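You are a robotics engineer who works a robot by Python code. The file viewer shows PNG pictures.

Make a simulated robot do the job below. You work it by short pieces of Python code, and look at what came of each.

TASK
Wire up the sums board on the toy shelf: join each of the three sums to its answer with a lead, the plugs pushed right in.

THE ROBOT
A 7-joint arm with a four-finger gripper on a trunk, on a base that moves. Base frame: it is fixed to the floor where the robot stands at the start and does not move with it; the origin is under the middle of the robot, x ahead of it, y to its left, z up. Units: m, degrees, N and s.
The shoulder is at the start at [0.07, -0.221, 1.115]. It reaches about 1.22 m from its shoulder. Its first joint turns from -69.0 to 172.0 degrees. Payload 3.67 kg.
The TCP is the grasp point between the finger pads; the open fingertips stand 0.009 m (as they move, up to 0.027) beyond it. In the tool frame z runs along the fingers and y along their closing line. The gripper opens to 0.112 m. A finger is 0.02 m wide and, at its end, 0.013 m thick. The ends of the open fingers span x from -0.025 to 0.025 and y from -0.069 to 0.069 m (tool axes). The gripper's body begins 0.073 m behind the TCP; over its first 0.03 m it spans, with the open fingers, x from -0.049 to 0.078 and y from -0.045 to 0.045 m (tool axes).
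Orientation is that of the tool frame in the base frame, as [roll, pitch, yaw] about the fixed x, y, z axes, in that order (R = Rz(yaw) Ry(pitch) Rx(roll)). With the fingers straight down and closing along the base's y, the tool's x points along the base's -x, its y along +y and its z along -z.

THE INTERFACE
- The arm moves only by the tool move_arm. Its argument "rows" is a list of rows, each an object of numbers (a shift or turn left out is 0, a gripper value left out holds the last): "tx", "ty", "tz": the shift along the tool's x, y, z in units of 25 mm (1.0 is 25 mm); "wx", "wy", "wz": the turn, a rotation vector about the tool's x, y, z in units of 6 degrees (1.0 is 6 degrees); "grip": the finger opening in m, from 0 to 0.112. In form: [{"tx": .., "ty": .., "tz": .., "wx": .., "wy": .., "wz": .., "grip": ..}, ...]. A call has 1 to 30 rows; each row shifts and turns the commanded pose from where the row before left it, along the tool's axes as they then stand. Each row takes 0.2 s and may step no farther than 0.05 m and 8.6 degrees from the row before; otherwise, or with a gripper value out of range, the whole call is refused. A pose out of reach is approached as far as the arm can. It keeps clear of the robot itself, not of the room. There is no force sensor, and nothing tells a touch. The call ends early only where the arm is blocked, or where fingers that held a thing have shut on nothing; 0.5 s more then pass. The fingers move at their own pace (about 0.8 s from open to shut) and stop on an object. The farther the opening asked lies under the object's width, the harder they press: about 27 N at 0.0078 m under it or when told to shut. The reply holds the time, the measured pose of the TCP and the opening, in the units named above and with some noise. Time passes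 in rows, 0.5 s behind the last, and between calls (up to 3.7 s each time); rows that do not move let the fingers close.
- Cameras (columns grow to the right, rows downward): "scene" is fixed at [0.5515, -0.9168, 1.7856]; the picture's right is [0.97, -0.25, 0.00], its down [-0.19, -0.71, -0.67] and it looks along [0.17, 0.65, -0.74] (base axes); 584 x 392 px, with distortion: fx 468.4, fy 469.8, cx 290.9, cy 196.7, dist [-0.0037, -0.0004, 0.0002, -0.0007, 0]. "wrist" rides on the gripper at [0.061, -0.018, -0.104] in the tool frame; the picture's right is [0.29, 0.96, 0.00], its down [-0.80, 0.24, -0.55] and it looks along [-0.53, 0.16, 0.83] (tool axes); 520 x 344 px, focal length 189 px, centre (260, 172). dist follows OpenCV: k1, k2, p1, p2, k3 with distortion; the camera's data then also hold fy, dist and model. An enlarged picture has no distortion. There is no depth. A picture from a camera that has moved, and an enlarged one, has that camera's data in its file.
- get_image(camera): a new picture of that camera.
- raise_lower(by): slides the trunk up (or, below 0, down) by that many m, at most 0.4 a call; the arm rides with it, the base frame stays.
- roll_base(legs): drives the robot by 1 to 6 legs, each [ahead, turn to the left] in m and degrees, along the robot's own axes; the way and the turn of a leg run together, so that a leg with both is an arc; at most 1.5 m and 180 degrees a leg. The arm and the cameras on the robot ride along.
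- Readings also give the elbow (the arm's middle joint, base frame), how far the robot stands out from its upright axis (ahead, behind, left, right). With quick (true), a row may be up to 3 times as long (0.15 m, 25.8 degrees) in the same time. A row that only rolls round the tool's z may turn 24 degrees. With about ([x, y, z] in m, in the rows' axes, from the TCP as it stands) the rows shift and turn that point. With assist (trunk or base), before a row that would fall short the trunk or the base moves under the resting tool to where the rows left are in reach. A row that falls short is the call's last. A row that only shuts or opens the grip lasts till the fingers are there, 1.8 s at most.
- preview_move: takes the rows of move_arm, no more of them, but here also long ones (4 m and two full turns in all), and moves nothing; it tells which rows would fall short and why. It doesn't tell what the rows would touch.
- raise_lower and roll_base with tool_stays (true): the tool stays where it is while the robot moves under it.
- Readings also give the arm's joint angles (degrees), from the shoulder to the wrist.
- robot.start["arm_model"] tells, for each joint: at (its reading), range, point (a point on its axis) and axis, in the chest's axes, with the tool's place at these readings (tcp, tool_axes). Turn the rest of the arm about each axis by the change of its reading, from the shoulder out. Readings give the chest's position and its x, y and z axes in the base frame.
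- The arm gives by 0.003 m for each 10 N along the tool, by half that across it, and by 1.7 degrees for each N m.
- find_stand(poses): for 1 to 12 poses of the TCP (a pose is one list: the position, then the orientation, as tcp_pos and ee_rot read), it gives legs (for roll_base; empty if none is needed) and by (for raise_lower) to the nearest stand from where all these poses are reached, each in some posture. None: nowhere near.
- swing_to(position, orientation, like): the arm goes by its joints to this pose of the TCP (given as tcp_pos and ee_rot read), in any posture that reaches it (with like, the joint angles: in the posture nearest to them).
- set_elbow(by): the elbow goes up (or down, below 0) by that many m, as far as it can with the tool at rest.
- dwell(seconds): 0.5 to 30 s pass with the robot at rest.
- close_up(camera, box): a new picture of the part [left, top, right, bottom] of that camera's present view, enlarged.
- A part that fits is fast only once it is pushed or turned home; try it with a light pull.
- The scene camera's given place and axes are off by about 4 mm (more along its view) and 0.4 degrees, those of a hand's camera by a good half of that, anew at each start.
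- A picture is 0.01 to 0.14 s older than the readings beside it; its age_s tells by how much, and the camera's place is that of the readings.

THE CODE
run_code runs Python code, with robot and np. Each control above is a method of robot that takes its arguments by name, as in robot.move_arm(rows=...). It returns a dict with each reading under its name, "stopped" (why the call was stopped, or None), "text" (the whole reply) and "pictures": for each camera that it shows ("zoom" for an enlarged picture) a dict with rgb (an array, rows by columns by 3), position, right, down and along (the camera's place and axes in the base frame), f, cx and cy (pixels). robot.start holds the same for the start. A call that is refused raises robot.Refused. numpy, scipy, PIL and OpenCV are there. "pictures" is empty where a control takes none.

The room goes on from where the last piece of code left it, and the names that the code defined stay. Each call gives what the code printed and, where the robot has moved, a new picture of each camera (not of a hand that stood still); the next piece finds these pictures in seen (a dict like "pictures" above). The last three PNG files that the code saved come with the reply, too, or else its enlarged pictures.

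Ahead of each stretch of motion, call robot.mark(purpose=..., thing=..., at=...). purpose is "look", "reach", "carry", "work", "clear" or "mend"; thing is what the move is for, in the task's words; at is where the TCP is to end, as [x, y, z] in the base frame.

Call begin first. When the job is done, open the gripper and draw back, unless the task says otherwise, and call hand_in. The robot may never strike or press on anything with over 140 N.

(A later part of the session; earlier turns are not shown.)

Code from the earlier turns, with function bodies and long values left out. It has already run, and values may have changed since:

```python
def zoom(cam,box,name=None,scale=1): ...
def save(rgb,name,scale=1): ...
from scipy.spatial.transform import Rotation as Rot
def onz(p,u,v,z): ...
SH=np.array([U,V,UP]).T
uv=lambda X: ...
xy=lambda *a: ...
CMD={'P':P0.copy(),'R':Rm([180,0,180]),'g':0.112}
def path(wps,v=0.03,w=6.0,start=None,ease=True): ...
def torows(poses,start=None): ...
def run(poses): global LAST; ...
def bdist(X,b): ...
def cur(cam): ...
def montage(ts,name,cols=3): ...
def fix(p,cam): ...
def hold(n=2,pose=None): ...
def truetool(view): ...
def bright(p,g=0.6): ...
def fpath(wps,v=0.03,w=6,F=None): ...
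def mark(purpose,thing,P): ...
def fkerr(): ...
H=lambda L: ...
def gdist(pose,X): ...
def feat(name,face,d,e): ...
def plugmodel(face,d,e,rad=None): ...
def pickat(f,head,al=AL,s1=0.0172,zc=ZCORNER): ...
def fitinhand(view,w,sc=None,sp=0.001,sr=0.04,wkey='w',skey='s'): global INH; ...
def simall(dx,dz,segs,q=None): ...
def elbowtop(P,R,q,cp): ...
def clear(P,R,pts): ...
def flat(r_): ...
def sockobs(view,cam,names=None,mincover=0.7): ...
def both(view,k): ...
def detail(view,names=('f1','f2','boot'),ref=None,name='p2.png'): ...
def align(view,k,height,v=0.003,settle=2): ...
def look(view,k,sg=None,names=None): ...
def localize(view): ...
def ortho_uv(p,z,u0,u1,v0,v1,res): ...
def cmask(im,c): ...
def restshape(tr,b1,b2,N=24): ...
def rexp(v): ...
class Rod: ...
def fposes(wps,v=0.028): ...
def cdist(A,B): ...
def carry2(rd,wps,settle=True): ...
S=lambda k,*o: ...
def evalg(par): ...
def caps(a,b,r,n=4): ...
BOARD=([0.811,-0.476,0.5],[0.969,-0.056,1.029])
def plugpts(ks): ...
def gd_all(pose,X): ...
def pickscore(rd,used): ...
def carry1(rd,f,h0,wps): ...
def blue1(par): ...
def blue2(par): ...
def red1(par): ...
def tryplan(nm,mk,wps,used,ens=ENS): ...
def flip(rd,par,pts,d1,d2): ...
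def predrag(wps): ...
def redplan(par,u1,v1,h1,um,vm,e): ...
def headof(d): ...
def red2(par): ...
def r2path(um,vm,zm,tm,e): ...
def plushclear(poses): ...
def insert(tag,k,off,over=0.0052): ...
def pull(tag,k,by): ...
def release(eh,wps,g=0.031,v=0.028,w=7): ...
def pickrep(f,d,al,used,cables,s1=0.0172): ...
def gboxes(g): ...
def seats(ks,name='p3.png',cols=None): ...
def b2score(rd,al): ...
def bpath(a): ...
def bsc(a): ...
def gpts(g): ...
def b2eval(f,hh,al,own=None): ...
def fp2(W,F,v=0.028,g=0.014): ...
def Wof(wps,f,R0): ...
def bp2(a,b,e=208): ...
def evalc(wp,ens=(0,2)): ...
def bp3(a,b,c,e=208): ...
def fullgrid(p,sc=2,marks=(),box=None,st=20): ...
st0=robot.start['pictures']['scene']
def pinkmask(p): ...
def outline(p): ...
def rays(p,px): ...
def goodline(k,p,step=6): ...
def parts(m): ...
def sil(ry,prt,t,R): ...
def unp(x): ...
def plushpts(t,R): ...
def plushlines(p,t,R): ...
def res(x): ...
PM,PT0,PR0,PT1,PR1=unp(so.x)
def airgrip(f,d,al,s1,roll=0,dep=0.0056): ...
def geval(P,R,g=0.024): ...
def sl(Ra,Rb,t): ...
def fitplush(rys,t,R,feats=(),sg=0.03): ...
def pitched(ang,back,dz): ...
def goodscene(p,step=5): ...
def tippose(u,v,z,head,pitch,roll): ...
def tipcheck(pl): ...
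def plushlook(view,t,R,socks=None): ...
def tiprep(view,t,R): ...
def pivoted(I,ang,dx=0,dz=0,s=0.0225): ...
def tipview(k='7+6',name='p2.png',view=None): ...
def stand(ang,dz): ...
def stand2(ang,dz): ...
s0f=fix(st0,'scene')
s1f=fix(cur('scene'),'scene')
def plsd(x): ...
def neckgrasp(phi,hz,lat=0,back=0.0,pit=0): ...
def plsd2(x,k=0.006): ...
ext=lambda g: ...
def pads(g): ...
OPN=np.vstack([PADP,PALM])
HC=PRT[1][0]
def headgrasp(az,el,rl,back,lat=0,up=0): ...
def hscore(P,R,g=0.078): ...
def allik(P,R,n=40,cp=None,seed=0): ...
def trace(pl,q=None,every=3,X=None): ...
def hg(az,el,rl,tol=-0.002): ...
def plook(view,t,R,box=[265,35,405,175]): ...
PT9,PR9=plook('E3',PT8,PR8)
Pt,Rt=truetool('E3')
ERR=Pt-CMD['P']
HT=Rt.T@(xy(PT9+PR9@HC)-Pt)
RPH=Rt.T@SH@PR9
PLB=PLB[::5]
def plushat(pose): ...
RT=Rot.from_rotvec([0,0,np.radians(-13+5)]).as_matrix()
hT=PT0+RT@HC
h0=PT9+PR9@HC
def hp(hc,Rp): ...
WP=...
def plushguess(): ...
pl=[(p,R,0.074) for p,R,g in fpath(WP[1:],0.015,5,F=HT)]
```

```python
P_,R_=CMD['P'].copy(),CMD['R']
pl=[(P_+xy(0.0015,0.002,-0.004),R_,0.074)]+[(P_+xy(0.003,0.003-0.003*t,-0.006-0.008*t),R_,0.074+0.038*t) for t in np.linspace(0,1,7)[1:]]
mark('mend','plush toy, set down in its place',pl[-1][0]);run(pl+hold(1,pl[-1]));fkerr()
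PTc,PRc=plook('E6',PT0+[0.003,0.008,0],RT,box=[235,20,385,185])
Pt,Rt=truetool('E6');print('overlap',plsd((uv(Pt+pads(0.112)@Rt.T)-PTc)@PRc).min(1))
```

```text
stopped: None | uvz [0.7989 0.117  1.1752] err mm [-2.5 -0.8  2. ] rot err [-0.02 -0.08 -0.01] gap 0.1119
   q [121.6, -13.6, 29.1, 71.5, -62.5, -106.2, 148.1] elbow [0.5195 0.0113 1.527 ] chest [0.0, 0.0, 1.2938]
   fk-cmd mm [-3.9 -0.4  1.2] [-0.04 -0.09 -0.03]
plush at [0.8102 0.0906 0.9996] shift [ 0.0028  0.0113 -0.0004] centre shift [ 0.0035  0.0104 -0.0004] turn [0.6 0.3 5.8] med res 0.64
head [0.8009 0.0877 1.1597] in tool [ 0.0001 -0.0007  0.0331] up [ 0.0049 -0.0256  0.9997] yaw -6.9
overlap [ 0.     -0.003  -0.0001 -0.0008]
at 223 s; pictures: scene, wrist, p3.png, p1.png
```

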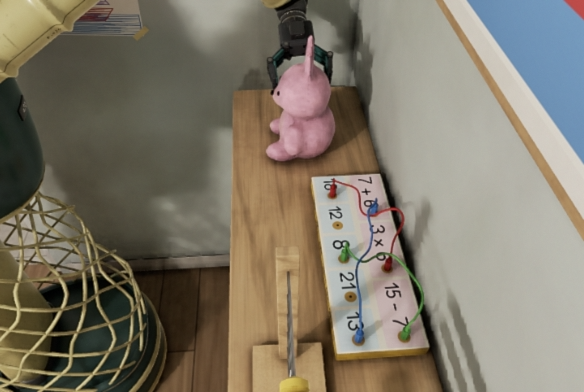

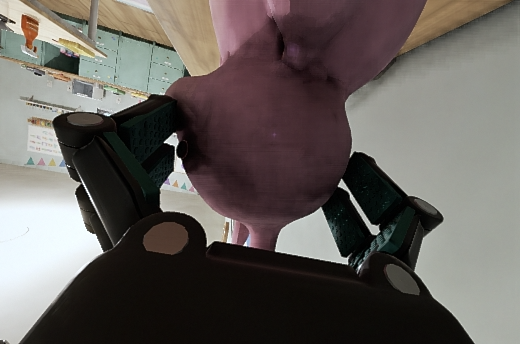

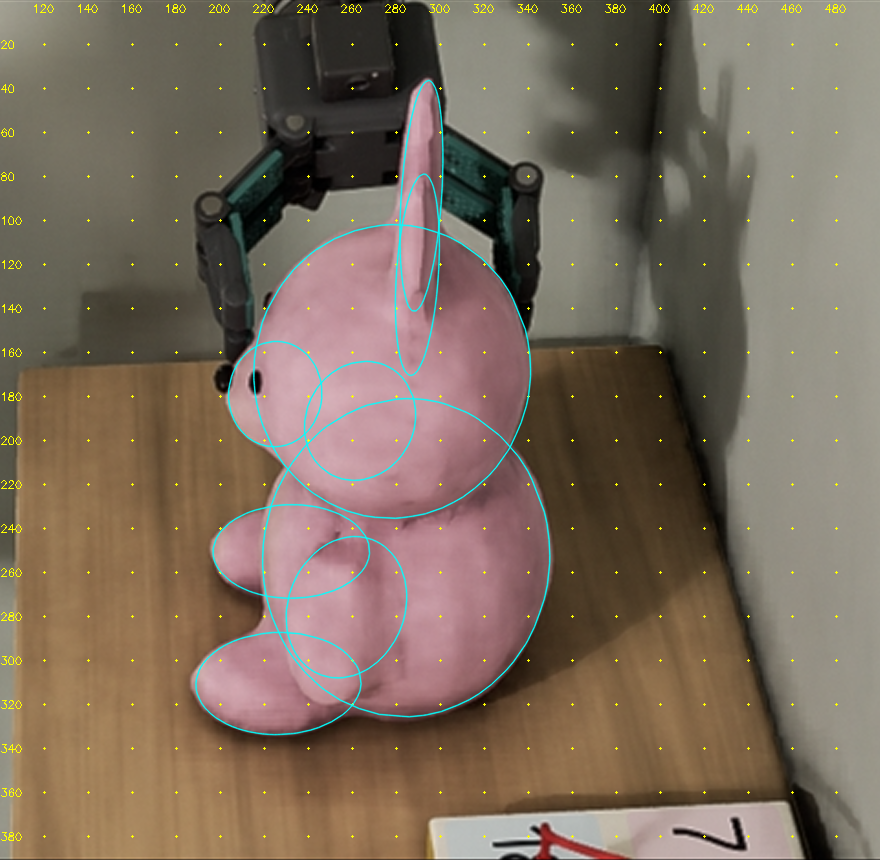

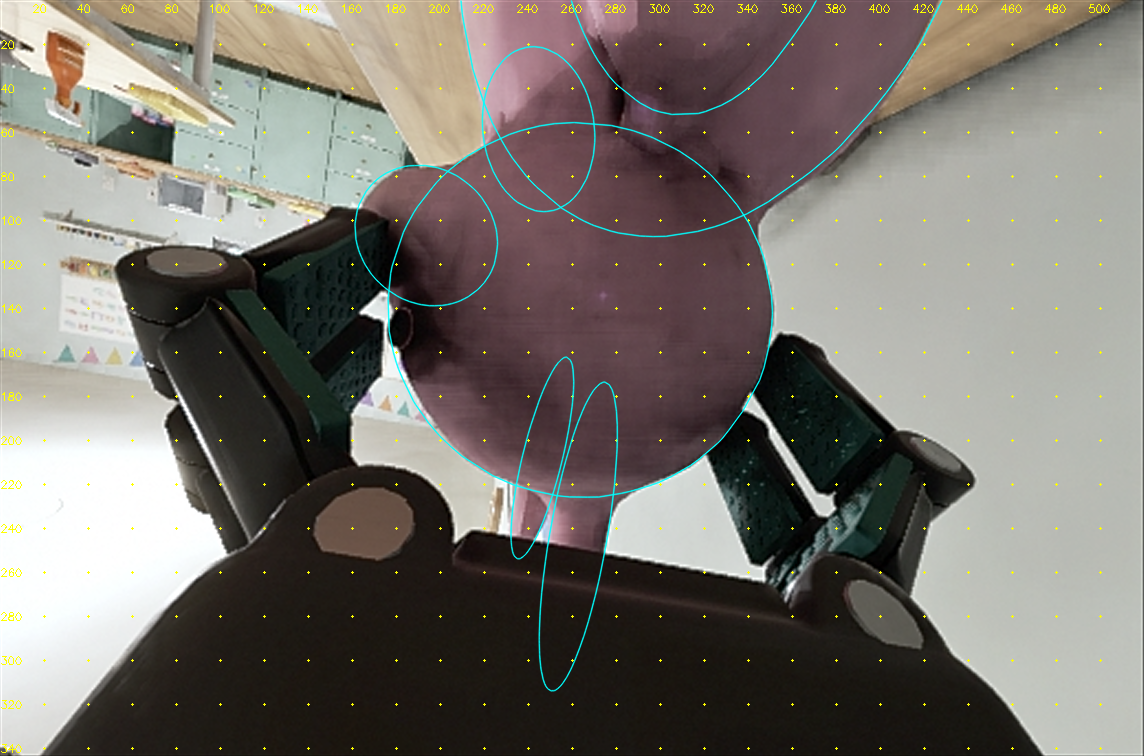

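```python
PLNOW=np.vstack(plushpts(PTc,PRc))@SH.T;P_,R_=CMD['P'].copy(),CMD['R'].copy()
dn=lambda a: R_@Rot.from_rotvec([0,np.radians(a),0]).as_matrix()
print(uv(dn(30)[:,2]))
wps=[(P_-0.02*R_[:,2],dn(4)),(P_+xy(-0.008,0.058,0.05),dn(22)),(P_+xy(-0.05,0.075,0.13),dn(38)),(xy(0.61,0.12,1.37),dn(52))]
pl=path(wps,0.022,5);trace(pl,every=2,X=PLNOW)
print([int(1000*plsd((uv(p[0]+ERR+OPN@p[1].T)-PTc)@PRc).min()) for p in pl]);print(robot.preview_move(rows=torows(pl))['text'][:200])
print('bead',uv(onz(s0f,279,343,1.29)),uv(onz(s1f,294,377,1.29)))
```

```text
[ 0.0628 -0.5714 -0.8182]
0 [0.801 0.128 1.178] [ 121.  -13.   30.   70.  -62. -106.  148.] m 9 wall 0.139 far 0.023 post 0.472 g 0.112 plush -0.007 
2 [0.798 0.157 1.197] [ 123.  -12.   35.   69.  -59. -102.  148.] m 11 wall 0.142 far 0.014 post 0.467 g 0.112 plush 0.013 
4 [0.794 0.175 1.221] [126.  -9.  39.  70. -56. -99. 148.] m 14 wall 0.146 far 0.021 post 0.458 g 0.112 plush 0.033 
6 [0.78  0.186 1.258] [129.  -6.  43.  72. -53. -96. 149.] m 17 wall 0.16 far 0.032 post 0.453 g 0.112 plush 0.034 
8 [0.757 0.193 1.297] [133.  -2.  47.  76. -51. -93. 150.] m 21 wall 0.183 far 0.05 post 0.451 g 0.112 plush 0.040 
10 [0.731 0.19  1.321] [136.   1.  49.  80. -49. -91. 152.] m 20 wall 0.209 far 0.068 post 0.451 g 0.112 plush 0.052 
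12 [0.699 0.178 1.343] [139.   5.  51.  86. -47. -89. 154.] m 18 wall 0.24 far 0.092 post 0.452 g 0.112 plush 0.071 
14 [0.663 0.158 1.359] [142.   9.  52.  93. -46. -87. 156.] m 16 wall 0.276 far 0.118 post 0.452 g 0.112 plush 0.101 
16 [0.621 0.129 1.369] [146.  14.  54. 101. -44. -84. 158.] m 13 wall 0.318 far 0.152 post 0.451 g 0.112 plush 0.137 
17 [0.61 0.12 1.37] [147.  15.  54. 103. -44. -83. 159.] m 13 wall 0.329 far 0.162 post 0.451 g 0.112 plush 0.146 
min margin 9.3
[3, 13, 24, 35, 46, 58, 73, 90, 104, 114, 124, 133, 143, 153, 162, 173, 183, 189]
every row is in reach
bead [ 0.7134 -0.5743  1.29  ] [ 0.7275 -0.6134  1.29  ]
at 223 s; pictures: scene, wrist
```

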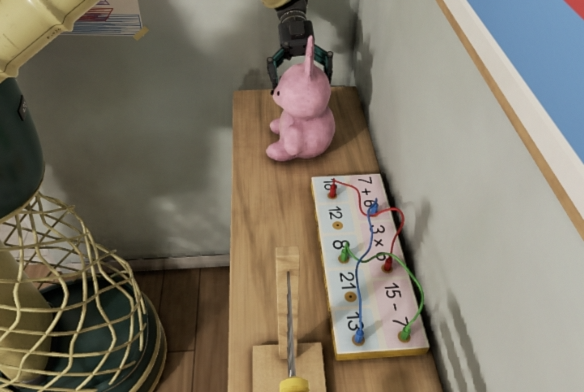

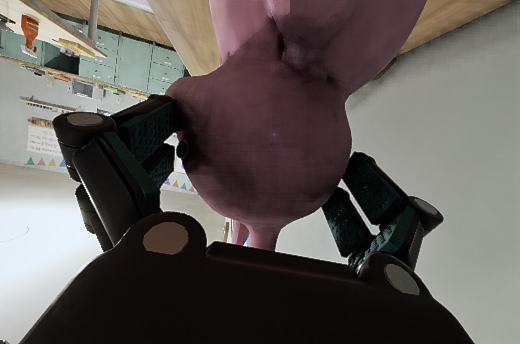

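```python
wps[0]=(P_-0.018*R_[:,2],dn(6));wps[1]=(P_+xy(-0.008,0.054,0.05),dn(23))
pl=path(wps,0.022,5);print(min(0.40-0.052-uv(p[0]-0.221*p[1][:,2])[1] for p in pl),[int(1000*plsd((uv(p[0]+ERR+OPN@p[1].T)-PTc)@PRc).min()) for p in pl[:5]])
mark('clear','plush toy',wps[-1][0]);run(pl);fkerr()
seats(['7+6','3x6','15-7','13','18','8'],cols=3)
montage([fullgrid(p,1.7,box=(170,10,460,392),st=50) for p in(st0,cur('scene'))],'p1.png',2)
save(fullgrid(bright(fix(zoom('scene',[290,160,450,370]),'scene'),0.8),2.4,box=(130,0,460,391),st=100),'p2.png')
sf=fix(zoom('scene',[245,30,365,175]),'scene');PTd,PRd=fitplush([rays(sf,goodscene(sf))],PTc,PRc,sg=0.005)
```

```text
0.02268293654615855 [1, 9, 18, 30, 43]
stopped: None | uvz [0.6066 0.1185 1.3731] err mm [-3.4 -1.5  3.1] rot err [-0.3   0.03 -0.37] gap 0.1119
   q [147.1, 15.8, 54.4, 103.3, -44.7, -82.9, 159.1] elbow [ 0.4161 -0.2646  1.7078] chest [0.0008, -0.0003, 1.2959]
   fk-cmd mm [-3.7 -1.8  1. ] [-0.43 -0.   -0.38]
plush at [0.8101 0.091  0.998 ] shift [ 0.0027  0.0118 -0.002 ] centre shift [ 0.003   0.0129 -0.002 ] turn [-0.7  0.1  4.8] med res 0.28
at 227 s; pictures: scene, wrist, p3.png, p1.png, p2.png
```

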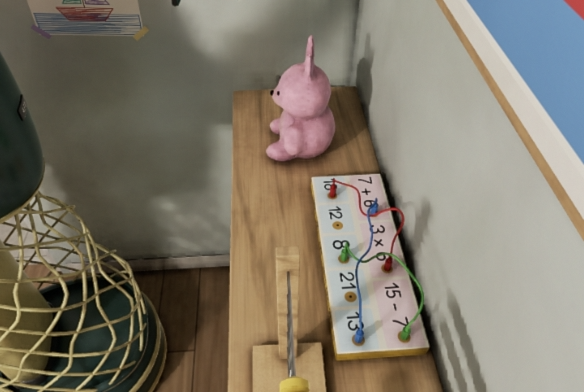

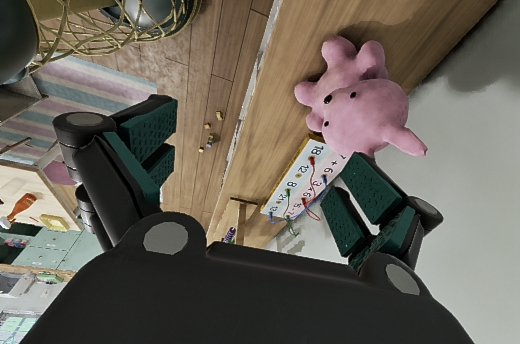

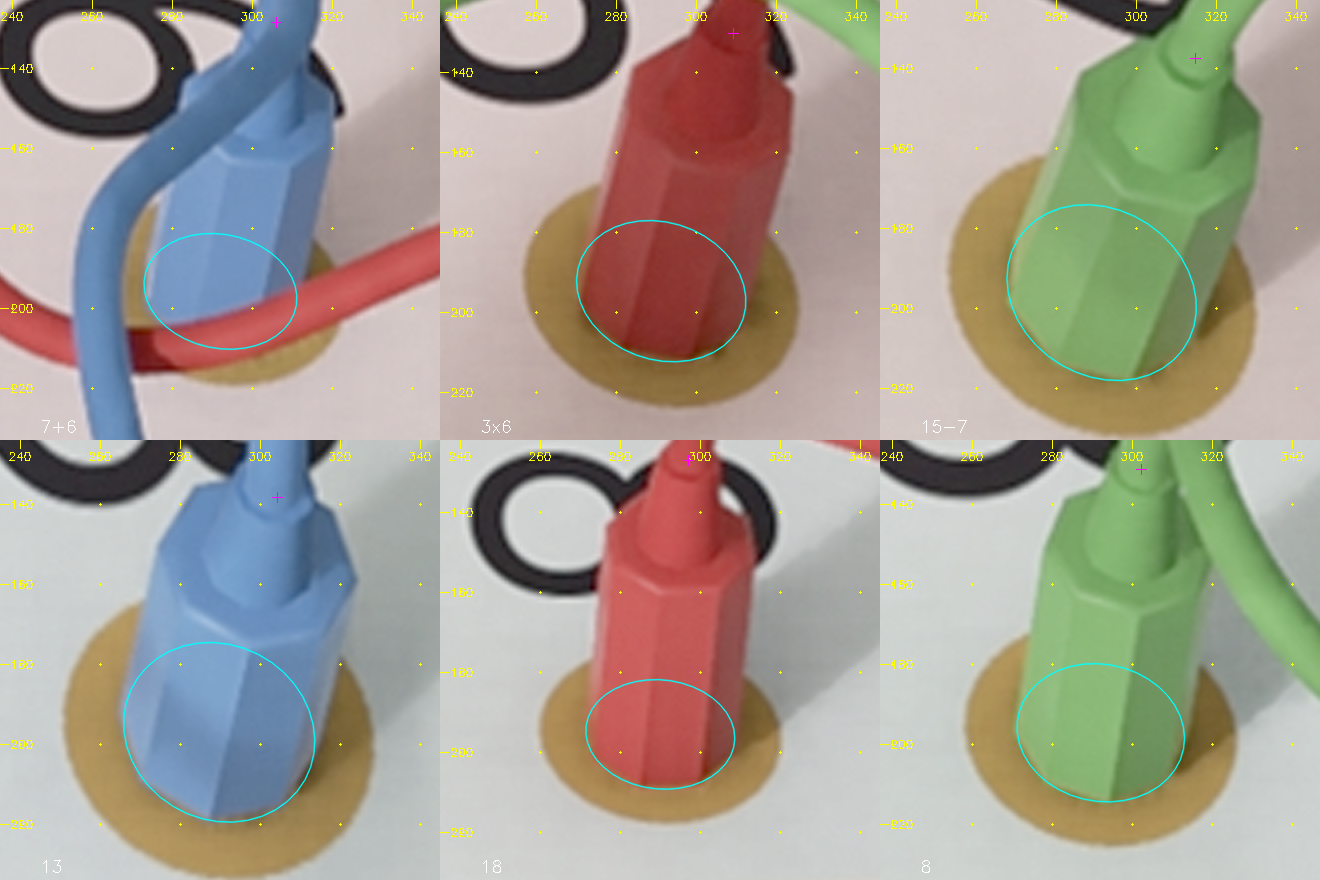

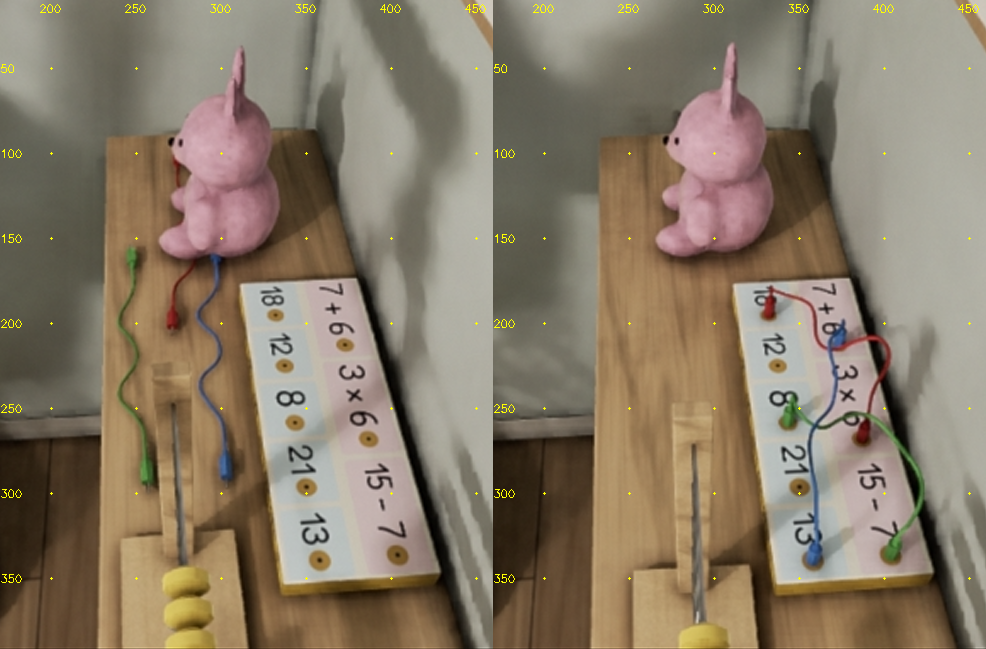

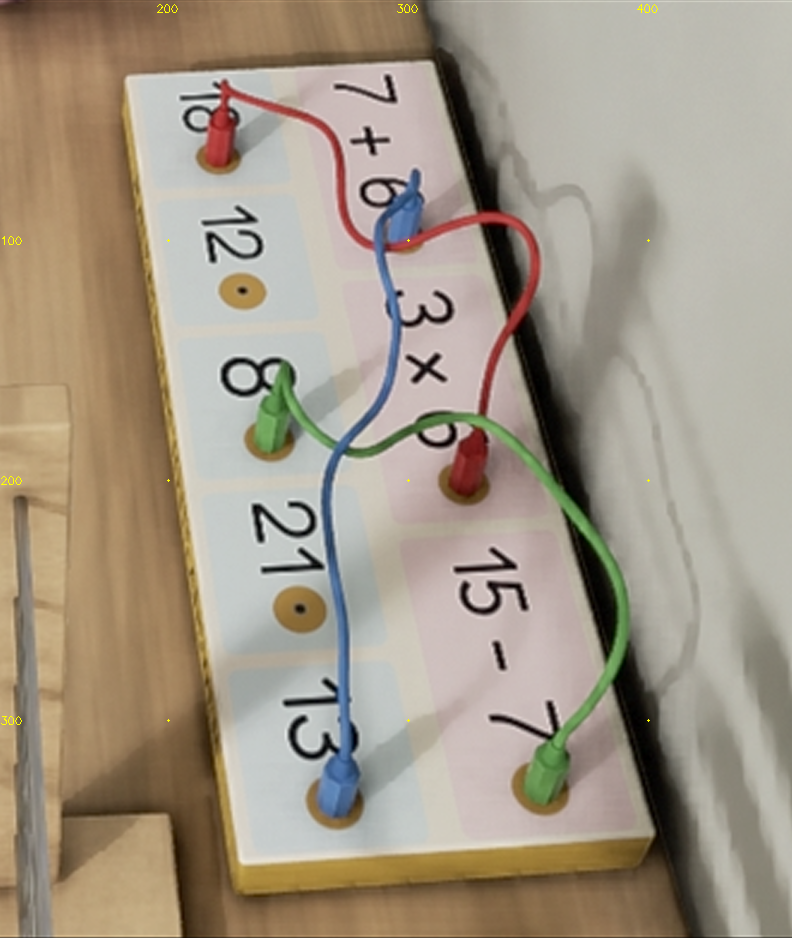

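Request:
hand_in()

```text
Handed in.
```

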